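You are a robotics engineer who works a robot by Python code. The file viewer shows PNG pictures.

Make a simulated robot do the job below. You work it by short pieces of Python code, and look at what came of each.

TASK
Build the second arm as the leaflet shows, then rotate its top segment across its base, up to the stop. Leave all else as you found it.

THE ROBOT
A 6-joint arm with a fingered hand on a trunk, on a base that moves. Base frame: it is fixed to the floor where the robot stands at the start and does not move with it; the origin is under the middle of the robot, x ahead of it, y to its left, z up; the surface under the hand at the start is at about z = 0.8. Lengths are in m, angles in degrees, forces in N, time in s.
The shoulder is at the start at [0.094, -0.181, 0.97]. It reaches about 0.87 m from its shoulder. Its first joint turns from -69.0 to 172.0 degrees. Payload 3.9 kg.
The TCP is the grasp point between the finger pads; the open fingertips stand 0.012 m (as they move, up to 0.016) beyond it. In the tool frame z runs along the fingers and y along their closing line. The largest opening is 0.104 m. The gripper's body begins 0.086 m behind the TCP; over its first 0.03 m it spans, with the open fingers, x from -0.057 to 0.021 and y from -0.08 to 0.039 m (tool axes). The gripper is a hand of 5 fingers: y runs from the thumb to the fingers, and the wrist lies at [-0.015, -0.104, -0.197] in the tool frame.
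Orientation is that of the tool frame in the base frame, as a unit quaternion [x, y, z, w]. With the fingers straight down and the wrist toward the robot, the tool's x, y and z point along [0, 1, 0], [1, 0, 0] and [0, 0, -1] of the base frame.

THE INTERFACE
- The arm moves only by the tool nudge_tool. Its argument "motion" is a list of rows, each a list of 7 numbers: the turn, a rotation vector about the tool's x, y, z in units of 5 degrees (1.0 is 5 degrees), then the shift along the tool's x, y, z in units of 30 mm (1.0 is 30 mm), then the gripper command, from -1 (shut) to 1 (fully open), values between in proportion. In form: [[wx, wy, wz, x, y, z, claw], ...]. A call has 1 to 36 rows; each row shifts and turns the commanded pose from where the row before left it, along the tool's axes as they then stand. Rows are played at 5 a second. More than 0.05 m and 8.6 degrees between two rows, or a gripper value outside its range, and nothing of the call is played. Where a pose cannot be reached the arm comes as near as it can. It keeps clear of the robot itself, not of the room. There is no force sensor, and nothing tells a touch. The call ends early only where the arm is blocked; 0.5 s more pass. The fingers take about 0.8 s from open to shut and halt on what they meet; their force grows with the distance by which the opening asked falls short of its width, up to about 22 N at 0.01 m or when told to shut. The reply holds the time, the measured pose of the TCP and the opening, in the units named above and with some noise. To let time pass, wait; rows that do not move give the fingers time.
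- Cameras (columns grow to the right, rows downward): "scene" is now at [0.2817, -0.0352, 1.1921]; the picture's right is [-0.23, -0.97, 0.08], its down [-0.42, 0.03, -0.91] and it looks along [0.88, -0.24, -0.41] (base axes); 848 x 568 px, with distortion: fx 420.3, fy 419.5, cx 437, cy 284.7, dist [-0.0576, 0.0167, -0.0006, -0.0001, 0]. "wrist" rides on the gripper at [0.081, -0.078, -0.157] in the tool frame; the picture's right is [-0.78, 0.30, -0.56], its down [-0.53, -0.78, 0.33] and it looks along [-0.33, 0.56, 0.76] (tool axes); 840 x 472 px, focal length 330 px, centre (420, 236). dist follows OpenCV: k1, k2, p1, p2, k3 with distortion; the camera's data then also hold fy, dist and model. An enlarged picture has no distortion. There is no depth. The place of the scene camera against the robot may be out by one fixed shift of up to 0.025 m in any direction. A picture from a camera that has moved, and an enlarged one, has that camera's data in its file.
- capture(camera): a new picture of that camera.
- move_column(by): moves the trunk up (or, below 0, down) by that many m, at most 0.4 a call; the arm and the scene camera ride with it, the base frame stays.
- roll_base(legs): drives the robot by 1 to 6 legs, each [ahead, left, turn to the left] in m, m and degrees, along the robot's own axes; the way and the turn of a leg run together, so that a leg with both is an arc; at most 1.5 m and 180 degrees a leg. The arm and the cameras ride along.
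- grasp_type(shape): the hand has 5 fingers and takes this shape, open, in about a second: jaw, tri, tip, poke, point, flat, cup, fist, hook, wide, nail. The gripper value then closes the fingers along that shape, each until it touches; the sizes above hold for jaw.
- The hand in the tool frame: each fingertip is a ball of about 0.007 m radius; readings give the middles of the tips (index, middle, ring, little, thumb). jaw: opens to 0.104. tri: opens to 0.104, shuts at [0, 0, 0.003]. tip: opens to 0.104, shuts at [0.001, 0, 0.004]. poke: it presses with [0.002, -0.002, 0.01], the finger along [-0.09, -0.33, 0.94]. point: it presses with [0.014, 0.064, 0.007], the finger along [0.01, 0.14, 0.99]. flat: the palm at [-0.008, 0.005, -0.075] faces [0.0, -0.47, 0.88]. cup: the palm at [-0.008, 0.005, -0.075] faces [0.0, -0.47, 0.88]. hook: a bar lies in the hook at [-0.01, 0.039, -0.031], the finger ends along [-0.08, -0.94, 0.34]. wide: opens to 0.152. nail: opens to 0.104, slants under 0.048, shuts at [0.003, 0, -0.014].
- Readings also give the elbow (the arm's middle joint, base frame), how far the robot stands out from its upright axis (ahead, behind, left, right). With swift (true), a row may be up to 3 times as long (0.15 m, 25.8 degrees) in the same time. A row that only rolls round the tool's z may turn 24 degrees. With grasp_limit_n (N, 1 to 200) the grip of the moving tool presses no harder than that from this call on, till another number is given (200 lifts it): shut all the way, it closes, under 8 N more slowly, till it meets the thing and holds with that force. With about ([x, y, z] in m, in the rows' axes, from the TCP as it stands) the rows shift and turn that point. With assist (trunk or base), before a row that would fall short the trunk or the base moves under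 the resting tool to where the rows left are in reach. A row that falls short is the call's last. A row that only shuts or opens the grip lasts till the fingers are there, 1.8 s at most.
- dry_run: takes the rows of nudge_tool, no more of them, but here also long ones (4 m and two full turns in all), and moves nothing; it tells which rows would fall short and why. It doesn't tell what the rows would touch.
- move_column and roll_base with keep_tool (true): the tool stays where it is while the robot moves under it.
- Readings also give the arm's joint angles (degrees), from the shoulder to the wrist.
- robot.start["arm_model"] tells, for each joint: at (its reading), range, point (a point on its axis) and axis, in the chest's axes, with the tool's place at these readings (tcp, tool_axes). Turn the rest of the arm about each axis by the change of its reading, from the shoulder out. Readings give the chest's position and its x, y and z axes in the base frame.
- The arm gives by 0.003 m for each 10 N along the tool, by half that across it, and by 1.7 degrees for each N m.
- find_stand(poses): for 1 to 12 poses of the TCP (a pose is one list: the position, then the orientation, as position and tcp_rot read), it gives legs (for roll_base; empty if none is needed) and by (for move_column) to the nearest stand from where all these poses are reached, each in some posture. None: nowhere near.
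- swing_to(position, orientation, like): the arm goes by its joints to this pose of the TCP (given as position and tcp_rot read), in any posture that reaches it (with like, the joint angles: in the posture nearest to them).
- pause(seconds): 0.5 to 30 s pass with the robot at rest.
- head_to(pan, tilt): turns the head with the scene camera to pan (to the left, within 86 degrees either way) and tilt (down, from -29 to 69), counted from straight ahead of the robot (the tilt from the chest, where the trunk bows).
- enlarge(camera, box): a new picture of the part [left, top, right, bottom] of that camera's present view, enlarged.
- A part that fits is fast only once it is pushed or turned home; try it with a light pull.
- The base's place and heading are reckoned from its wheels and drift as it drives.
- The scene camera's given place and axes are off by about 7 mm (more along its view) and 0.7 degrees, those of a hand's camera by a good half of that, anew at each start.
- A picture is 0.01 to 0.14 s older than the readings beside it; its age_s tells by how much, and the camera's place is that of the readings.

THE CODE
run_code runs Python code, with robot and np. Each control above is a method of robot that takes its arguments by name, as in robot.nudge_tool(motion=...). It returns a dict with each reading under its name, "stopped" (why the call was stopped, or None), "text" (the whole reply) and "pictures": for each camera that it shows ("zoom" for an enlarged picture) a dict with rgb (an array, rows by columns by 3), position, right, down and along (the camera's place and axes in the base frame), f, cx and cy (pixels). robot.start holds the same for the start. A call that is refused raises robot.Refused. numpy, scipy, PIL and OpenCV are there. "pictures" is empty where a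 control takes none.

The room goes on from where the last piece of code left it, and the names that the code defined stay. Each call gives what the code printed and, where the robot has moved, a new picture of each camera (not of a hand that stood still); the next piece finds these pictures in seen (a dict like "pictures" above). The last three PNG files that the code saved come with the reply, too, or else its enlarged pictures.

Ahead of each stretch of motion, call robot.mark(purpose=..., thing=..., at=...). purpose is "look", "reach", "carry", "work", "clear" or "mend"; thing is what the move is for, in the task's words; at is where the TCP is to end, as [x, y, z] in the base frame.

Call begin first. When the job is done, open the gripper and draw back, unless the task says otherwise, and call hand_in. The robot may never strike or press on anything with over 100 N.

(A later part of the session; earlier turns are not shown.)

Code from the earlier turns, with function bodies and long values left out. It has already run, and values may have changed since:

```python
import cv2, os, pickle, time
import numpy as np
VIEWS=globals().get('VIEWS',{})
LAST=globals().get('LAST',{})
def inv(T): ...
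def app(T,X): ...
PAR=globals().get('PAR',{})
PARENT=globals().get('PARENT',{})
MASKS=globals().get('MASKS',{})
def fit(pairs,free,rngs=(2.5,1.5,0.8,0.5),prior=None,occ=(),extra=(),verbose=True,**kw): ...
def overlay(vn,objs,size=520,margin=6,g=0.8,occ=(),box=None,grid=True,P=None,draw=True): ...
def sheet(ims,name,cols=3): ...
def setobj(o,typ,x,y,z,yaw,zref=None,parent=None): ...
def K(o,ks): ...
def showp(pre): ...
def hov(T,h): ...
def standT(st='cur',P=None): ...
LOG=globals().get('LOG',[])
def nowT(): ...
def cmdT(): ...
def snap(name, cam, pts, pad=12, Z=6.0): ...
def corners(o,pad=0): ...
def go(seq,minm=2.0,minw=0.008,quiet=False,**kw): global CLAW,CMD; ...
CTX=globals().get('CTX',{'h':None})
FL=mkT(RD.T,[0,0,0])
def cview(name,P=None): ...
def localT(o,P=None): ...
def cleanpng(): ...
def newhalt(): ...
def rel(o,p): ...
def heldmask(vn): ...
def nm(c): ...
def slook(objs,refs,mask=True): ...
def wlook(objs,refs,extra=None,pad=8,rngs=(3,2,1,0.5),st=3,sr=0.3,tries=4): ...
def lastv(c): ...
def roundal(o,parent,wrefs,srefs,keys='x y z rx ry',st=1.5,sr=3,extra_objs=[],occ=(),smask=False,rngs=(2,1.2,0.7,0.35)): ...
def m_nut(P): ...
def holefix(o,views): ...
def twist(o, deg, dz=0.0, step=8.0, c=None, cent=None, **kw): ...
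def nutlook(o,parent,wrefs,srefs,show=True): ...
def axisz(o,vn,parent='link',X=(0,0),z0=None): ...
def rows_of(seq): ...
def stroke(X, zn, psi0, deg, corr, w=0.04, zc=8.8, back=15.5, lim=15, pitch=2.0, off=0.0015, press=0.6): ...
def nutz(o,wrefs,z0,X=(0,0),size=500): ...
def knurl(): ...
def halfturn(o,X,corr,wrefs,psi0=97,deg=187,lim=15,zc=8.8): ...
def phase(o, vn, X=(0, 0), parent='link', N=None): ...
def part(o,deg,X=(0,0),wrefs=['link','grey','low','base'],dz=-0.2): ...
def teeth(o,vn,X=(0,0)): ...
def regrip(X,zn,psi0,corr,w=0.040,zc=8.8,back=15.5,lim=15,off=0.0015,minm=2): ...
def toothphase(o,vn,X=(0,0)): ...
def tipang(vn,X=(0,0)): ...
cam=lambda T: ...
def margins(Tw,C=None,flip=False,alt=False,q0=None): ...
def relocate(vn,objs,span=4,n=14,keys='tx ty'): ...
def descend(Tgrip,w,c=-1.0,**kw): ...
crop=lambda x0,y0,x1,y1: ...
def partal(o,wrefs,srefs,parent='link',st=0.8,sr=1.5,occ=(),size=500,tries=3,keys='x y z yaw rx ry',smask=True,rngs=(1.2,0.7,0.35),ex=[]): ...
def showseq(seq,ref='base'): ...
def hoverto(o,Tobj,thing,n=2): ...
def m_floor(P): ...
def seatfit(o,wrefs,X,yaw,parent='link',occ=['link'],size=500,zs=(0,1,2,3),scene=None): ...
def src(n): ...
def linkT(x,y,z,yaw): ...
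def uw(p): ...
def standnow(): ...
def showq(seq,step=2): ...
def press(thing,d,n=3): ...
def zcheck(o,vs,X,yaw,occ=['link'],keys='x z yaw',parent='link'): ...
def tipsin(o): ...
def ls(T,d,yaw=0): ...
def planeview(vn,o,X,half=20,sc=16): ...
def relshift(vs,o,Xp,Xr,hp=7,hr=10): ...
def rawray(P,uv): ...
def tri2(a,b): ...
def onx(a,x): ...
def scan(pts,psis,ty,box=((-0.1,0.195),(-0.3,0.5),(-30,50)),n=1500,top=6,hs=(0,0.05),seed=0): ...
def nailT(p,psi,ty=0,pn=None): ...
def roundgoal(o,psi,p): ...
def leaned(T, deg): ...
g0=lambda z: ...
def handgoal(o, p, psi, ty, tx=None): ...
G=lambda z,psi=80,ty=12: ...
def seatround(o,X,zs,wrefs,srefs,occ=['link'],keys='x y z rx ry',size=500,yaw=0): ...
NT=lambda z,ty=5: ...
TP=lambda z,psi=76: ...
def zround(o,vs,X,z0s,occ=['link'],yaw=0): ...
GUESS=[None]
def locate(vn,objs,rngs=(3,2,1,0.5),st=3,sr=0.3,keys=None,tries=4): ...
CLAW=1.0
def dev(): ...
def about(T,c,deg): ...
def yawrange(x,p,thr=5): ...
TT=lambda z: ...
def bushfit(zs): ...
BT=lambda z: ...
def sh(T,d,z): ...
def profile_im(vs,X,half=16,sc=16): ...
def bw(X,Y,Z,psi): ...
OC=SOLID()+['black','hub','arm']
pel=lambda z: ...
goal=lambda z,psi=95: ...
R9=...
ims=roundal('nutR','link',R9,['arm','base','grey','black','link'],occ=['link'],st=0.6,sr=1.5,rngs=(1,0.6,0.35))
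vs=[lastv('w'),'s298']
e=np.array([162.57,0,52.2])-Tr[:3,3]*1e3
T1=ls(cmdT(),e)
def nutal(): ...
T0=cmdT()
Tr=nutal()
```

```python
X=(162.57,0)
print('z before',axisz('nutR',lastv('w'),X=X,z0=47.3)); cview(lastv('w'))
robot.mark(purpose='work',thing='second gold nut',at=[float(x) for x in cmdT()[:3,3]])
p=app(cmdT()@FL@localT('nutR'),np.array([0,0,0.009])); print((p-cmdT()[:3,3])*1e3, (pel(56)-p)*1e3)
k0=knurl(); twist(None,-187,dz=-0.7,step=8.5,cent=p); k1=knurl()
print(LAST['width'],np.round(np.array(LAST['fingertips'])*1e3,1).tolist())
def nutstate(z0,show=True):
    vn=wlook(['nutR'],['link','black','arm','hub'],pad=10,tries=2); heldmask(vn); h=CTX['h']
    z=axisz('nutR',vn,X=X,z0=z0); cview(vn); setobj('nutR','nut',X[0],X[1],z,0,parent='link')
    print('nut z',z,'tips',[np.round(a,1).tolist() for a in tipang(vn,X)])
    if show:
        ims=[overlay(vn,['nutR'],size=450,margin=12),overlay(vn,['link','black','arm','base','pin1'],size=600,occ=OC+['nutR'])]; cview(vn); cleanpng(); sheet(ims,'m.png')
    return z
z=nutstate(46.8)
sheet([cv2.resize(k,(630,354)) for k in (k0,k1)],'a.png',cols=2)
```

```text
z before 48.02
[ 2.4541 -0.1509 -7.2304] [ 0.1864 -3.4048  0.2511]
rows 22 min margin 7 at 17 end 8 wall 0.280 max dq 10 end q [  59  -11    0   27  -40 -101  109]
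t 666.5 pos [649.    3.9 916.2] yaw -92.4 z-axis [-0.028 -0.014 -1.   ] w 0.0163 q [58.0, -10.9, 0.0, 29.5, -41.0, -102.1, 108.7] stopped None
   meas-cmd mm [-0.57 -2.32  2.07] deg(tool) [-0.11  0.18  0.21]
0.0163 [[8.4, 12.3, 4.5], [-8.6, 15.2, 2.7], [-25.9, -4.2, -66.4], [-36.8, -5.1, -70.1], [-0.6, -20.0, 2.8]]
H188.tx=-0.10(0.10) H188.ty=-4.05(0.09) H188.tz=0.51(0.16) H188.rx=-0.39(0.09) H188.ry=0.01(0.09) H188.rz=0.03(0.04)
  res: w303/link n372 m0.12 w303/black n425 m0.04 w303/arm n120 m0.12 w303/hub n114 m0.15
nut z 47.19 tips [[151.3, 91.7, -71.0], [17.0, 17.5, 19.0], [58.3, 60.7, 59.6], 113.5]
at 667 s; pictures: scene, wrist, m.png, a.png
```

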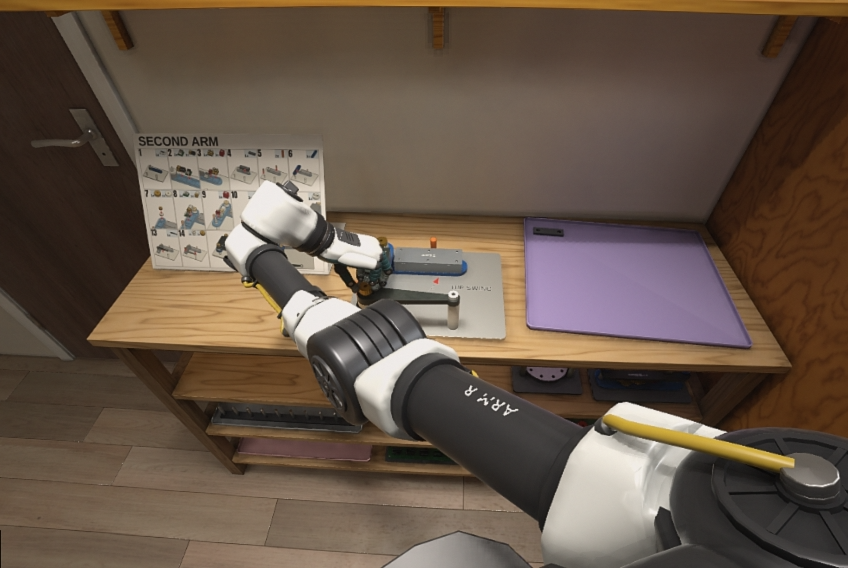

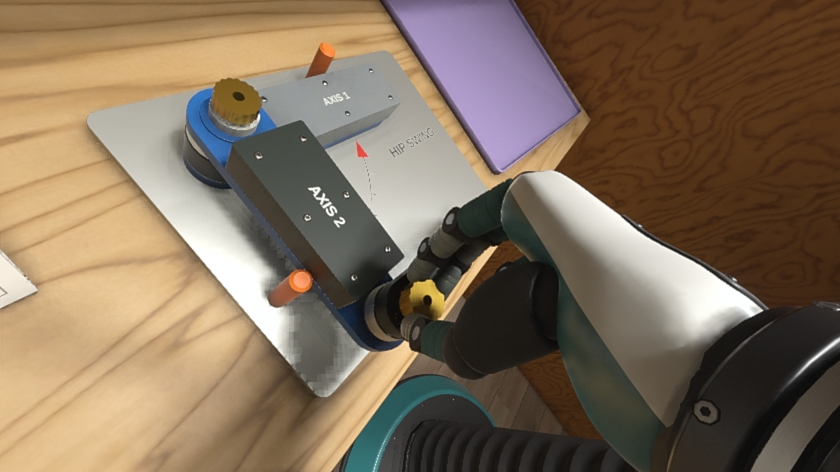

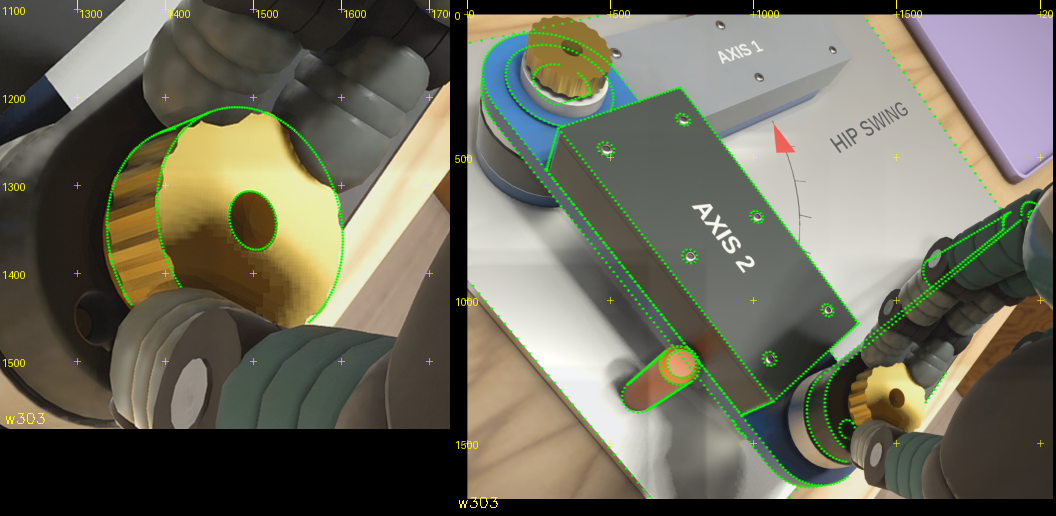

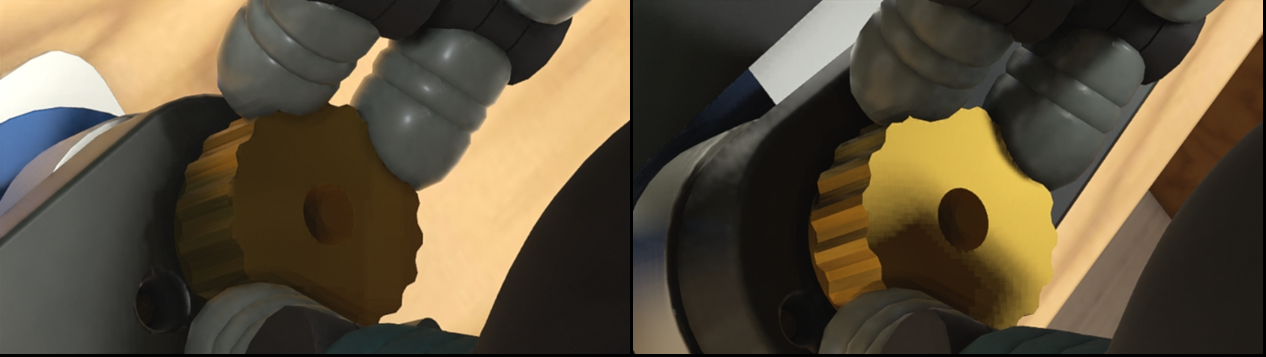

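```python
def basefit(objs=['base','grey','low','pin2'],show=False):
    b0=[PAR['base.'+k] for k in ('x','y','yaw')]
    s=nm('s'); newhalt(); snap(s,'scene',np.vstack([corners(o) for o in ['base','link','arm']]),pad=12)
    fit([(s,o) for o in objs],K('base','x y yaw'),rngs=(5,3,1.5,0.8,0.4),occ=OC+['bush'],verbose=False)
    fit([(s,o) for o in objs+['arm','bush','black']],K('base','x y yaw')+['link.yaw'],rngs=(2,1,0.5,0.35),occ=OC+['bush'])
    print('base moved',np.round(np.array([PAR['base.'+k] for k in ('x','y','yaw')])-b0,2))
    if show: cleanpng(); sheet([overlay(s,['base','grey','arm','bush','pin2'],size=1000,occ=OC+['bush'])],'m.png')
    return s
print(PARENT.get('pin2'),PARENT.get('grey'),PARENT.get('low'),PARENT.get('link'),PARENT.get('pin1'),PARENT.get('nutL'))
s=basefit(show=True)
vn='w303'; GUESS[0]=None; h=VIEWS[vn]['halt']; cview(vn); relocate(vn,['link','black','arm','hub','base'],span=4,n=10); showp(h+'.')
print(axisz('nutR',vn,X=X,z0=47),tipang(vn,X))
```

```text
base base base base base link
base.x=793.82(0.04) base.y=-67.06(0.05) base.yaw=-115.40(0.02) link.yaw=-90.47(0.02)
  res: s304/base n287 m0.15 s304/grey n509 m0.22 s304/low n183 m0.09 s304/pin2 n149 m0.18 s304/arm n314 m0.16 s304/bush n142 m0.03 s304/black n205 m0.36
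base moved [0.08 0.28 0.01]
662.7973636925302
H188.tx=0.20(0.06) H188.ty=-3.28(0.05) H188.tz=0.43(0.11) H188.rx=-0.46(0.03) H188.ry=0.01(0.04) H188.rz=-0.13(0.03)
  res: w303/link n376 m0.11 w303/black n427 m0.05 w303/arm n152 m0.13 w303/hub n114 m0.15 w303/base n133 m0.09
H188.tx=0.2 H188.ty=-3.3 H188.tz=0.4 H188.rx=-0.5 H188.ry=0.0 H188.rz=-0.1
47.19 (array([151.2,  91.6, -70.9]), array([17. , 17.6, 18.9]), array([58.2, 60.6, 59.5]), np.float64(113.5))
at 667 s; pictures: m.png
```

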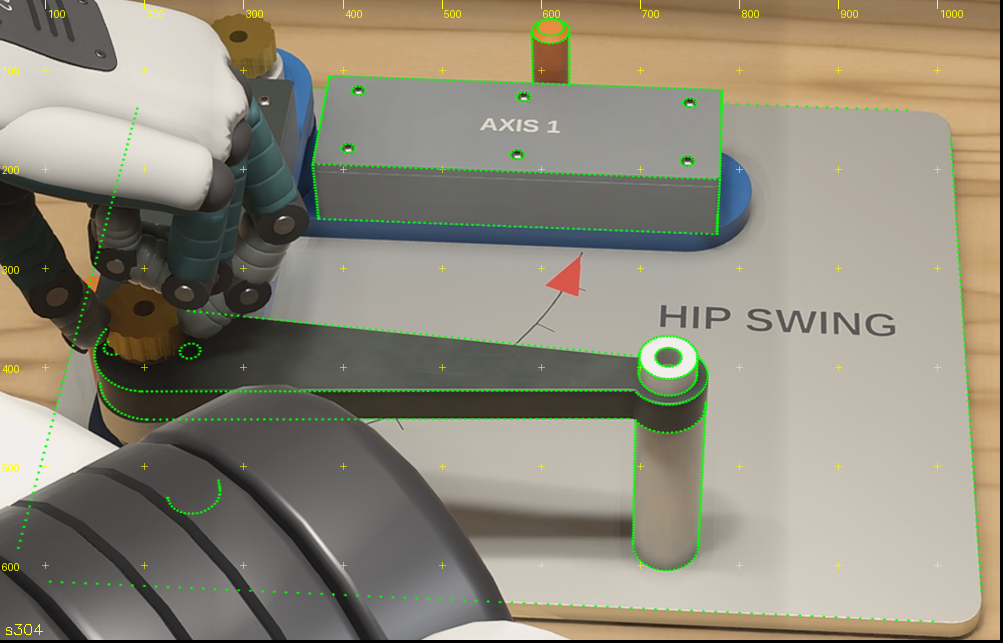

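```python
GUESS[0]=[0.3,-3.3,0]
corr=(0.55,-3.25,-0.5)
zn=PAR['nutR.z']
robot.mark(purpose='work',thing='elbow nut',at=[float(x) for x in pel(zn+10)])
p=regrip(X,zn,95,corr,lim=15,zc=10.0); k0=knurl()
twist(None,-187,dz=-0.6,step=8.5,cent=p); k1=knurl()
nutstate(zn-0.5); sheet([k0,k1],'a.png',cols=2)
```

```text
rows 16 min margin 7 at 2 end 15 wall 0.259 max dq 18 end q [  56   10    0   45   44 -100  -85]
gripped w 0.0196
rows 22 min margin 7 at 18 end 7 wall 0.272 max dq 10 end q [  56  -11    0   33  -41 -101  108]
t 676.7 pos [644.8   7.5 914. ] yaw -92.2 z-axis [ 0.002 -0.002 -1.   ] w 0.0179 q [54.6, -11.3, 0.0, 35.6, -41.9, -102.4, 107.7] stopped None
   meas-cmd mm [-2.42 -1.38  1.56] deg(tool) [-0.11  0.12  0.21]
H189.tx=0.02(0.09) H189.ty=-3.91(0.08) H189.tz=-0.45(0.17) H189.rx=-0.33(0.09) H189.ry=0.01(0.08) H189.rz=-0.08(0.04)
  res: w305/link n427 m0.14 w305/black n452 m0.05 w305/arm n133 m0.11 w305/hub n107 m0.11
nut z 46.71 tips [[138.8, 80.2, -63.6], [16.3, 17.2, 17.7], [56.4, 56.0, 57.1], 113.8]
at 677 s; pictures: scene, wrist, m.png, a.png
```

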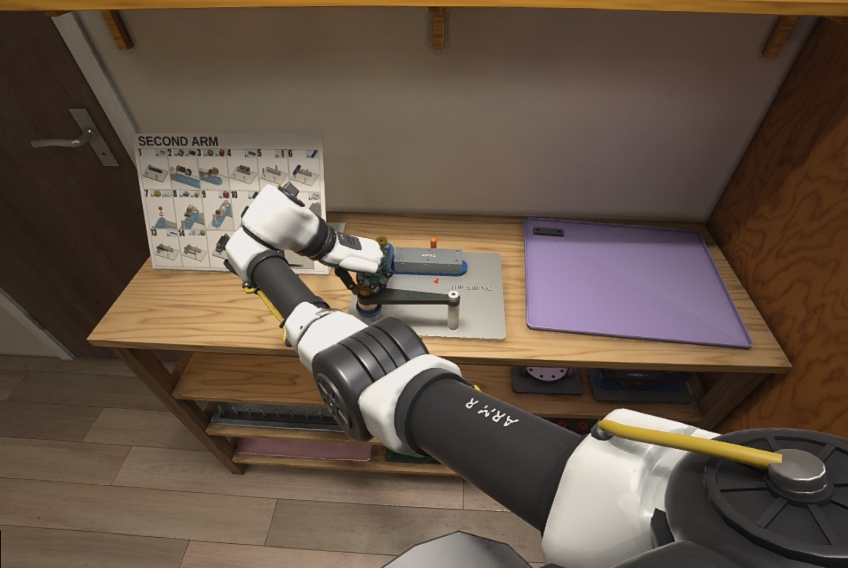

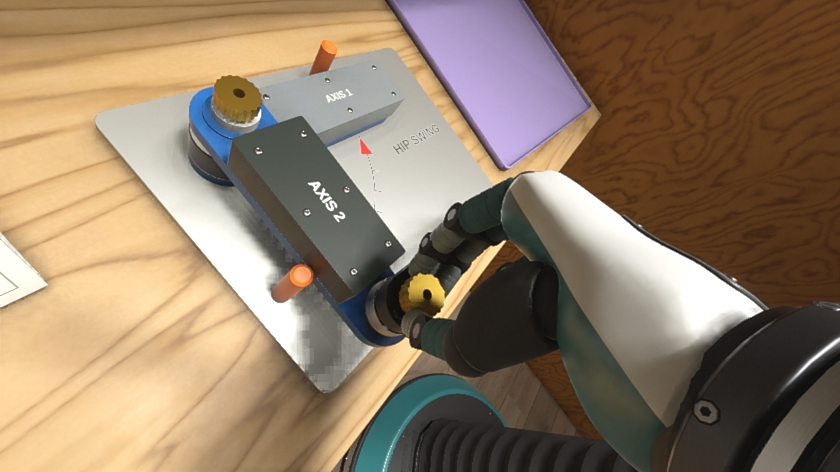

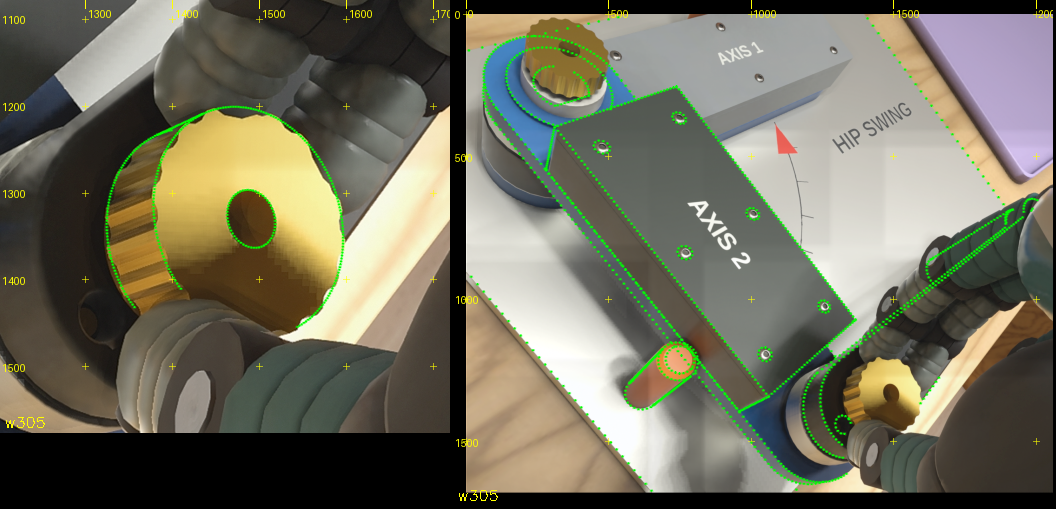

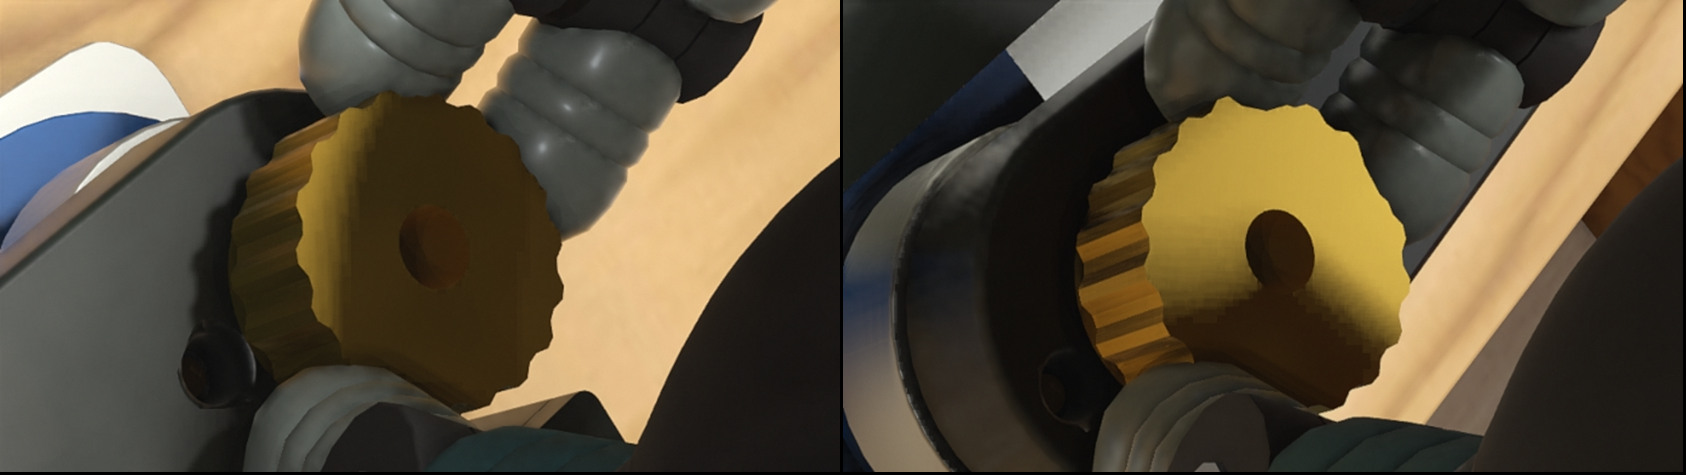

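```python
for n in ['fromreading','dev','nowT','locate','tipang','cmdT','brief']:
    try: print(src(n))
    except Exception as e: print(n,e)
print(dev())
print((nowT()[:3,3]-cmdT()[:3,3])*1e3, (inv(linkT())@nowT())[:3,3]*1e3)
for c,l,t in LOG[-6:]:
    print(np.round((np.array(l['position'])-(standT()@c)[:3,3])*1e3,2) if 'position' in l else l.keys())
```

```text
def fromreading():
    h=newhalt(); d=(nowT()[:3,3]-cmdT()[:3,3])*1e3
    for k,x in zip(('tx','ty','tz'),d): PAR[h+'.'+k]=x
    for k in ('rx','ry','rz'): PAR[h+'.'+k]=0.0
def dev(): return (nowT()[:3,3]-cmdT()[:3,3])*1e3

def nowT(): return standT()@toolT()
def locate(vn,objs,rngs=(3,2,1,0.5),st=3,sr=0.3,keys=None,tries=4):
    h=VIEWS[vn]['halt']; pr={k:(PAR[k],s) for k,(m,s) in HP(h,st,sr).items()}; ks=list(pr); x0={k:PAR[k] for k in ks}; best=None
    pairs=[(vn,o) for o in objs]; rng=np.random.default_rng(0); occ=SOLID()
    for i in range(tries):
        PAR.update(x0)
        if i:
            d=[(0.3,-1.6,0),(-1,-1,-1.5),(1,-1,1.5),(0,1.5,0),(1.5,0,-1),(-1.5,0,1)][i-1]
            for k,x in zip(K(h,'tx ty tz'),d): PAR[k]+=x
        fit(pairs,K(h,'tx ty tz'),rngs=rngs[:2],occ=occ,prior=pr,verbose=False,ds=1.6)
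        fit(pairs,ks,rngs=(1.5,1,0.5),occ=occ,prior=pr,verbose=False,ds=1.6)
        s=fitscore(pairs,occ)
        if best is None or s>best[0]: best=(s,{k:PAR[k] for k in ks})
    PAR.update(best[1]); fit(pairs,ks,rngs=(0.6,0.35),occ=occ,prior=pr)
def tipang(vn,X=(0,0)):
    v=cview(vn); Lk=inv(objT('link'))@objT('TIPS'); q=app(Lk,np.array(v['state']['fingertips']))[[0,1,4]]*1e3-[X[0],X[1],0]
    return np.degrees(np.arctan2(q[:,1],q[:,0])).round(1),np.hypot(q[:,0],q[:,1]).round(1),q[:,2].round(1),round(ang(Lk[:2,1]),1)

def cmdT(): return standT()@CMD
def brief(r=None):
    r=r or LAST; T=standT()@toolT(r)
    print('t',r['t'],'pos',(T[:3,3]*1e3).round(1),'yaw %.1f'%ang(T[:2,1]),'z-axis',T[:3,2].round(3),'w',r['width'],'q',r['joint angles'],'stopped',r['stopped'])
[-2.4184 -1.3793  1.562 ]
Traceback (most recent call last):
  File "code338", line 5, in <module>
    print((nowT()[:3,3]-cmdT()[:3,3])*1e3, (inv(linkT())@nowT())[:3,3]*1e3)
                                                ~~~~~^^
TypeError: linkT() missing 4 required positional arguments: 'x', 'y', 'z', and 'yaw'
at 677 s; pictures: none, as the robot has not moved
```

```python
def stroke(lim=15,zc=9.8,deg=187,psi0=95,show=False):
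    global p
    zn=PAR['nutR.z']
    robot.mark(purpose='work',thing='elbow nut',at=[float(x) for x in pel(zn+zc)])
    p=regrip(X,zn,psi0,corr,lim=lim,zc=zc); k0=knurl()
    twist(None,-deg,dz=-0.6*deg/187,step=8.5,cent=p); k1=knurl()
    z=nutstate(zn-0.5*deg/187,show=show)
    if show: sheet([k0,k1],'a.png',cols=2)
    return zn-z
corr=(0.45,-3.5,-0.5)
d=stroke(); print('drop',d)
if d>0.3: d=stroke(show=True); print('drop',d)
```

```text
rows 16 min margin 7 at 2 end 14 wall 0.259 max dq 17 end q [  56   10    0   46   44 -101  -85]
gripped w 0.0189
rows 22 min margin 7 at 18 end 7 wall 0.272 max dq 10 end q [  56  -11    0   33  -41 -101  108]
t 687.1 pos [645.9   7.5 914.1] yaw -92.2 z-axis [-0.    -0.002 -1.   ] w 0.018 q [54.5, -11.3, 0.0, 35.9, -41.8, -102.6, 107.4] stopped None
   meas-cmd mm [-1.42 -1.62  2.34] deg(tool) [-0.11  0.    0.21]
H190.tx=-1.65(0.09) H190.ty=-4.75(0.08) H190.tz=0.33(0.17) H190.rx=-0.27(0.09) H190.ry=0.08(0.08) H190.rz=-0.05(0.04)
  res: w306/link n436 m0.12 w306/black n453 m0.05 w306/arm n128 m0.12 w306/hub n111 m0.11
nut z 46.17 tips [[136.9, 79.8, -62.3], [17.7, 16.9, 16.9], [55.9, 55.6, 56.9], 113.8]
drop 0.5399999999999991
rows 16 min margin 7 at 2 end 15 wall 0.259 max dq 18 end q [  57   10    0   44   43 -100  -85]
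gripped w 0.0193
rows 22 min margin 6 at 18 end 7 wall 0.272 max dq 10 end q [  55  -11    0   34  -41 -102  108]
t 697.9 pos [645.8   5.  913.3] yaw -92.1 z-axis [ 0.002 -0.004 -1.   ] w 0.0171 q [54.5, -11.2, 0.0, 35.9, -42.1, -102.5, 107.4] stopped None
   meas-cmd mm [-1.5  -4.12  2.08] deg(tool) [-0.23  0.12  0.1 ]
H191.tx=-0.98(0.09) H191.ty=-6.13(0.08) H191.tz=1.13(0.17) H191.rx=-0.44(0.09) H191.ry=0.04(0.08) H191.rz=-0.01(0.04)
  res: w307/link n434 m0.11 w307/black n450 m0.06 w307/arm n131 m0.11 w307/hub n116 m0.11
nut z 45.72 tips [[141.8, 80.4, -60.2], [17.0, 17.1, 18.6], [56.3, 56.8, 58.5], 113.9]
drop 0.45000000000000284
at 698 s; pictures: scene, wrist, m.png, a.png
```

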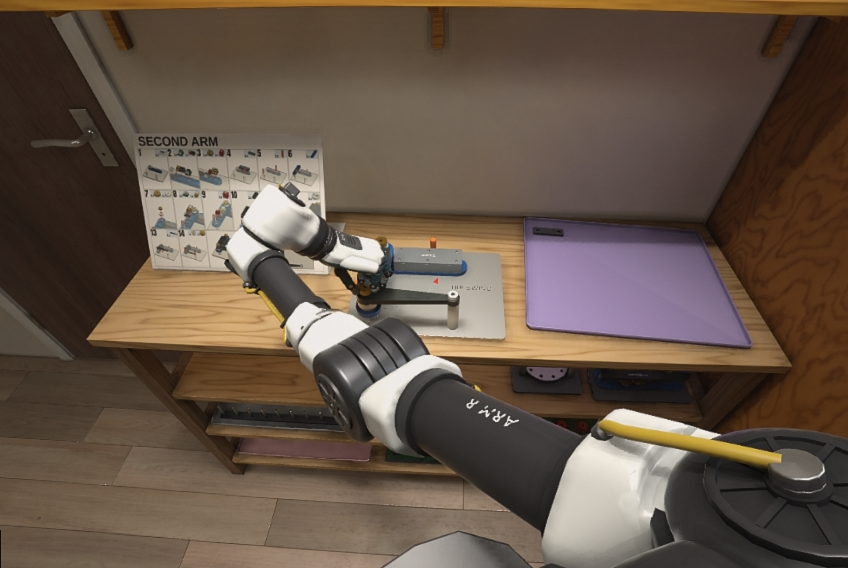

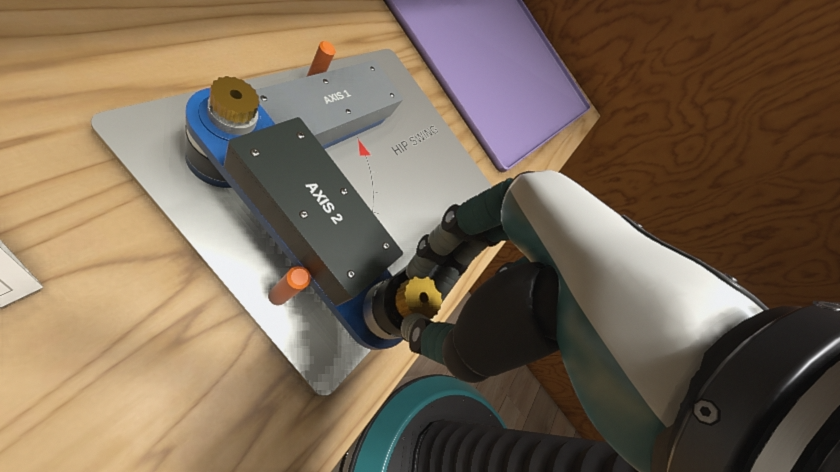

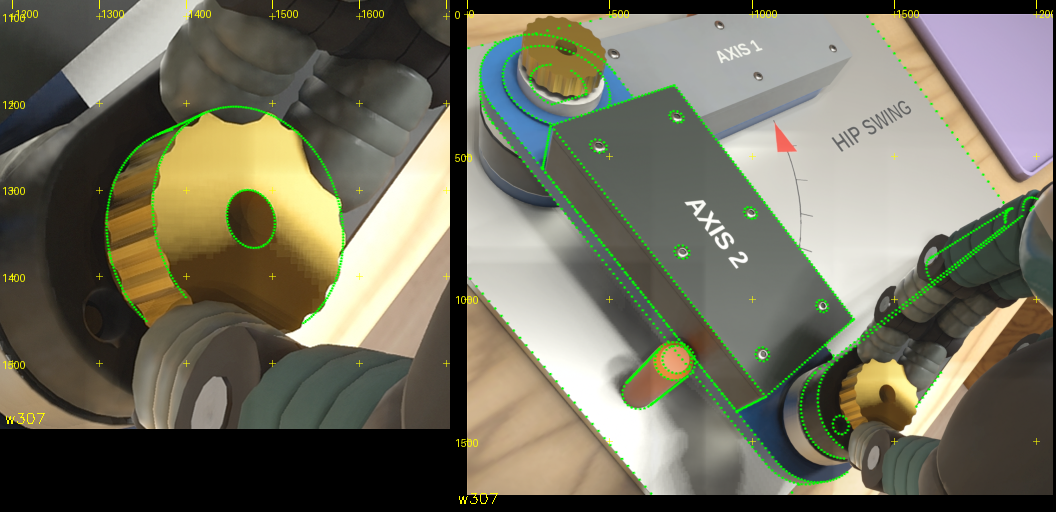

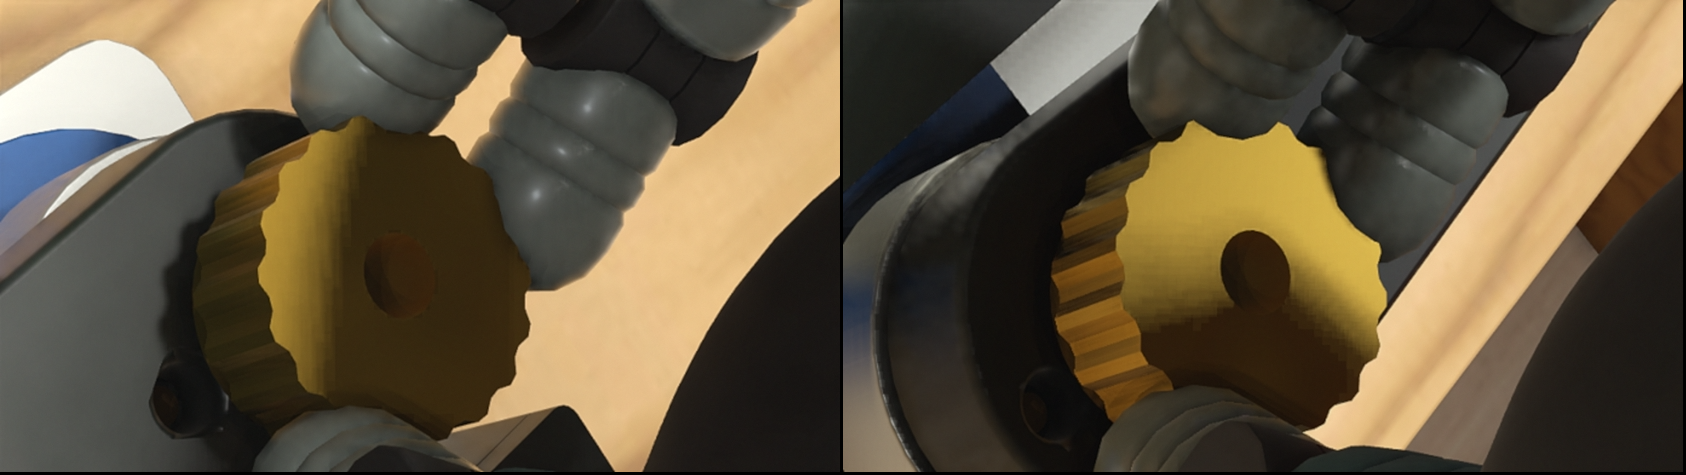

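```python
print([round(PAR['base.'+k],2) for k in ('x','y','yaw')],PAR['link.yaw'])
b_old={k:PAR[k] for k in ['base.x','base.y','base.yaw','link.yaw']}
s=basefit(show=True)
print(LAST['joint angles'], {k:v for k,v in LAST.items() if k not in ('pictures','text')})
```

```text
[np.float64(793.82), np.float64(-67.06), np.float64(-115.4)] -90.46533575699715
base.x=793.92(0.04) base.y=-67.01(0.04) base.yaw=-115.42(0.02) link.yaw=-90.48(0.02)
  res: s308/base n336 m0.14 s308/grey n512 m0.19 s308/low n182 m0.09 s308/pin2 n149 m0.19 s308/arm n322 m0.14 s308/bush n143 m0.03 s308/black n216 m0.34
base moved [ 0.1   0.05 -0.02]
[54.5, -11.2, 0.0, 35.9, -42.1, -102.5, 107.4] {'stopped': None, 't': 697.9, 'position': [0.6473, -0.0083, 0.9133], 'tcp_rot': [1.0, -0.023, 0.001, 0.002], 'width': 0.0171, 'shape': 'tri', 'fingertips': [[0.0093, 0.0138, 0.0043], [-0.0081, 0.0131, 0.0038], [-0.0246, -0.0037, -0.065], [-0.038, -0.0052, -0.0711], [-0.0006, -0.0197, 0.0018]], 'joint angles': [54.5, -11.2, 0.0, 35.9, -42.1, -102.5, 107.4], 'elbow': [0.3341, 0.0431, 1.1078], 'trunk travel left (down, up)': [-0.379, 0.078], 'robot x, y, heading': [0.0263, 0.1125, 9.5], 'stands out': [0.645, 0.32, 0.284, 0.289], 'chest position': [0.0025, 0.1086, 1.2761], 'chest axes': [[0.986, 0.1654, -0.0189], [-0.1654, 0.9862, 0.002], [0.0189, 0.0012, 0.9998]], 'head pan, tilt': [-32.1, 46.0], 'cut short': 'leg 1', 'out of reach, approached as far as the arm can': "row 3 (row 3: the arm can't take that pose from this posture; short by 0.021 m and 7.0 degrees)", "joints allow a turn about the tool's z of": [10.0, -190.0]}
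at 698 s; pictures: m.png
```

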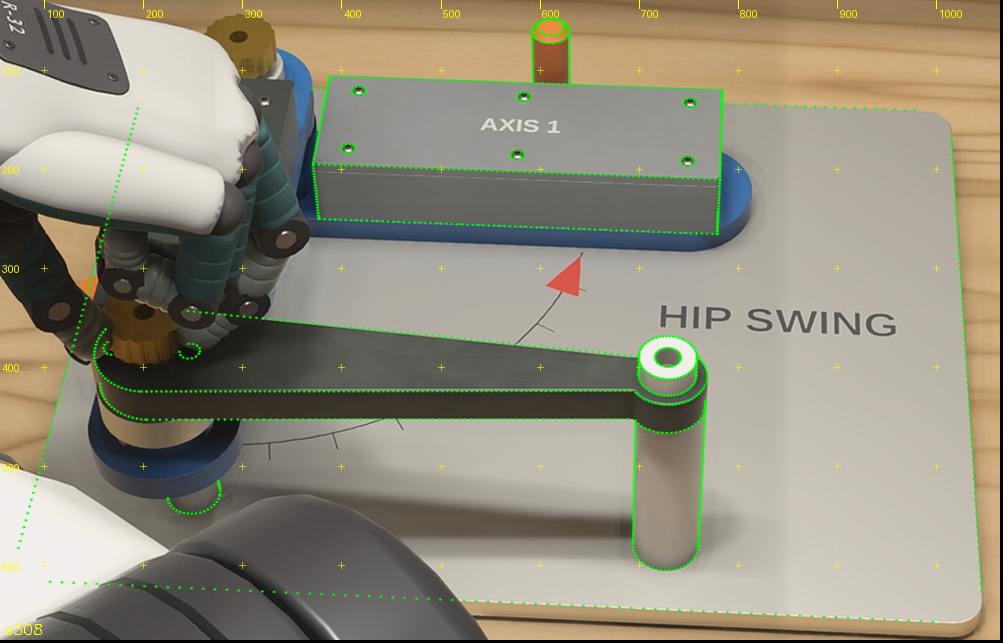

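```python
corr=(0.3,-3.6,-0.2)
d=stroke(zc=8.5); print('drop',d)
if d>0.3: d=stroke(zc=8.7,show=True); print('drop',d)
```

```text
rows 16 min margin 7 at 2 end 15 wall 0.259 max dq 18 end q [  57   10    0   44   43 -100  -85]
gripped w 0.0183
rows 22 min margin 7 at 18 end 7 wall 0.272 max dq 10 end q [  56  -11    0   32  -41 -101  109]
t 708.3 pos [647.3   7.8 911.4] yaw -92.0 z-axis [ 0.002 -0.002 -1.   ] w 0.0184 q [54.6, -11.3, 0.0, 35.6, -41.9, -102.2, 107.5] stopped None
   meas-cmd mm [-0.32 -1.56  2.23] deg(tool) [-0.11  0.12 -0.02]
H192.tx=-0.19(0.09) H192.ty=-3.77(0.08) H192.tz=1.91(0.17) H192.rx=-0.32(0.09) H192.ry=-0.01(0.08) H192.rz=0.08(0.04)
  res: w309/link n448 m0.13 w309/black n449 m0.06 w309/arm n130 m0.11 w309/hub n111 m0.11
nut z 45.23 tips [[143.4, 80.3, -60.5], [17.3, 17.8, 17.4], [55.0, 54.9, 57.1], 114.0]
drop 0.490000000000002
rows 16 min margin 7 at 2 end 15 wall 0.259 max dq 18 end q [  57   10    0   44   43 -100  -85]
gripped w 0.0176
rows 22 min margin 7 at 18 end 7 wall 0.272 max dq 10 end q [  56  -11    0   32  -41 -101  109]
t 718.8 pos [647.    6.9 912.4] yaw -92.1 z-axis [ 0.004 -0.004 -1.   ] w 0.0173 q [54.7, -11.3, 0.0, 35.4, -42.0, -102.2, 107.7] stopped None
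   meas-cmd mm [-0.61 -2.46  3.52] deg(tool) [-0.22  0.23  0.1 ]
H193.tx=0.23(0.09) H193.ty=-4.42(0.08) H193.tz=2.56(0.17) H193.rx=-0.38(0.09) H193.ry=-0.03(0.08) H193.rz=0.02(0.04)
  res: w310/link n445 m0.13 w310/black n453 m0.06 w310/arm n124 m0.11 w310/hub n107 m0.13
nut z 44.77 tips [[139.3, 85.1, -64.6], [16.4, 17.1, 17.6], [55.7, 55.7, 55.7], 113.9]
drop 0.45999999999999375
at 719 s; pictures: scene, wrist, m.png, a.png
```

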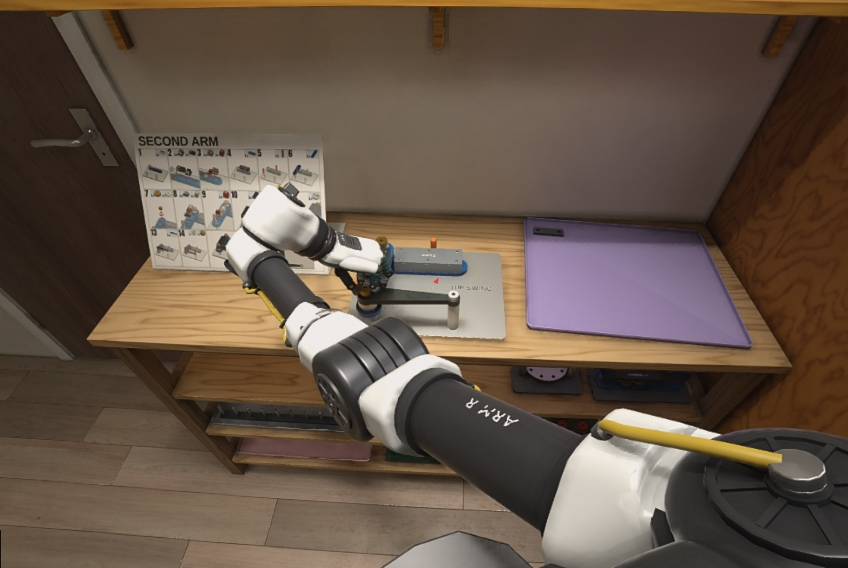

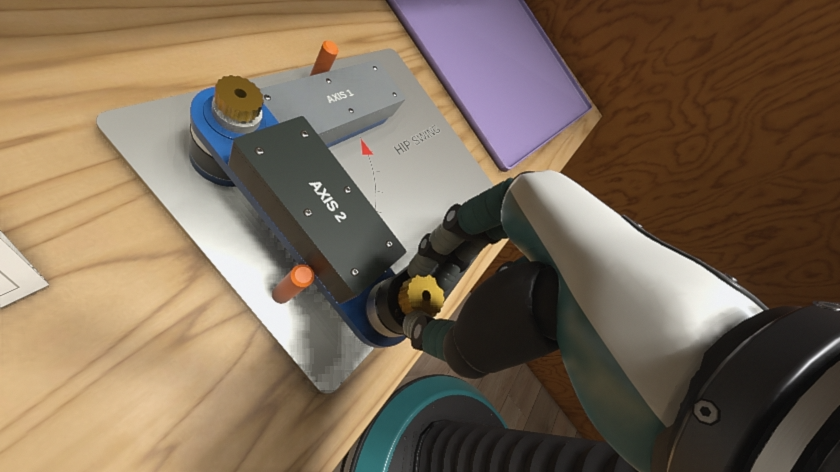

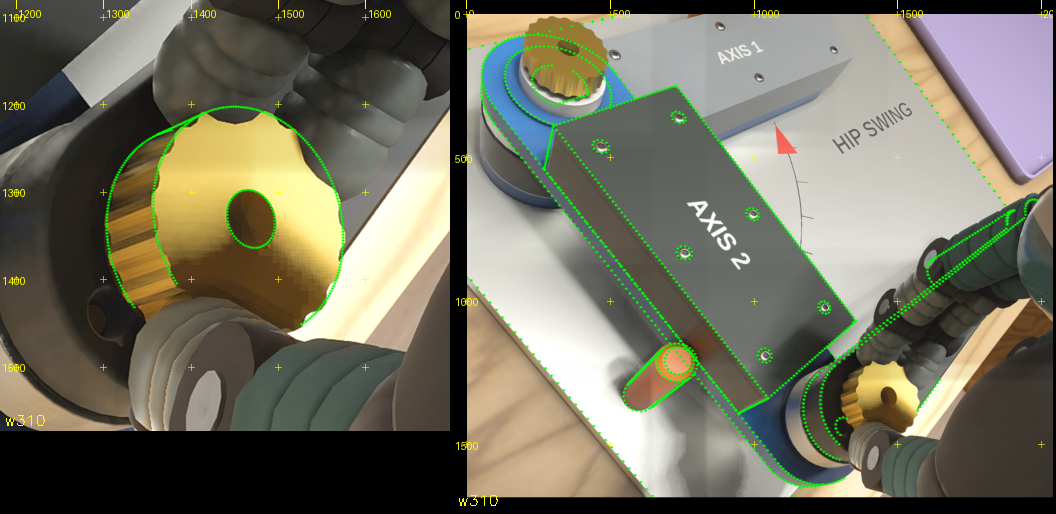

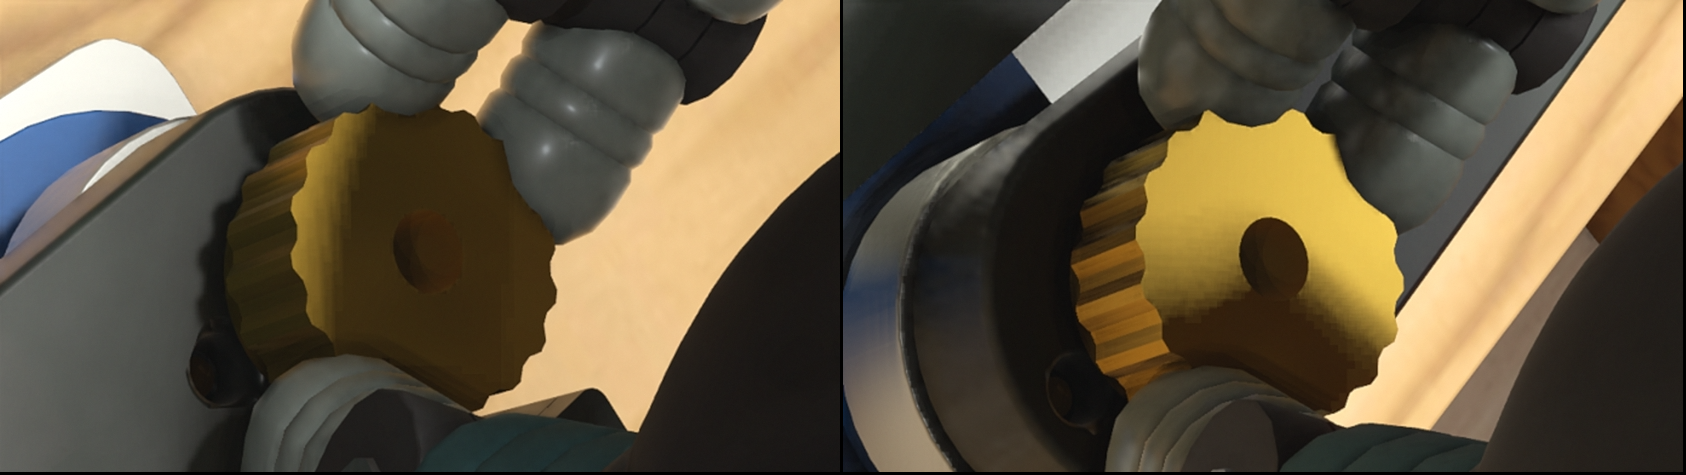

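```python
d=stroke(zc=9.3,show=True); print('drop',d)
```

```text
rows 16 min margin 7 at 2 end 15 wall 0.259 max dq 18 end q [  57   10    0   44   43 -100  -85]
gripped w 0.0197
rows 22 min margin 7 at 18 end 7 wall 0.272 max dq 10 end q [  56  -11    0   32  -41 -101  109]
t 729.5 pos [646.2   7.9 912.3] yaw -92.0 z-axis [-0.    -0.004 -1.   ] w 0.0186 q [54.2, -11.4, 0.0, 36.3, -42.3, -102.4, 107.1] stopped None
   meas-cmd mm [-1.42 -1.47  3.28] deg(tool) [-0.23  0.01 -0.02]
H194.tx=-0.40(0.09) H194.ty=-4.18(0.08) H194.tz=3.05(0.17) H194.rx=-0.39(0.09) H194.ry=0.00(0.08) H194.rz=0.22(0.04)
  res: w311/link n435 m0.13 w311/black n452 m0.05 w311/arm n124 m0.11 w311/hub n103 m0.10
nut z 44.26 tips [[139.5, 85.0, -65.3], [16.9, 18.5, 17.9], [55.4, 56.7, 57.2], 114.1]
drop 0.5100000000000051
at 729 s; pictures: scene, wrist, m.png, a.png
```

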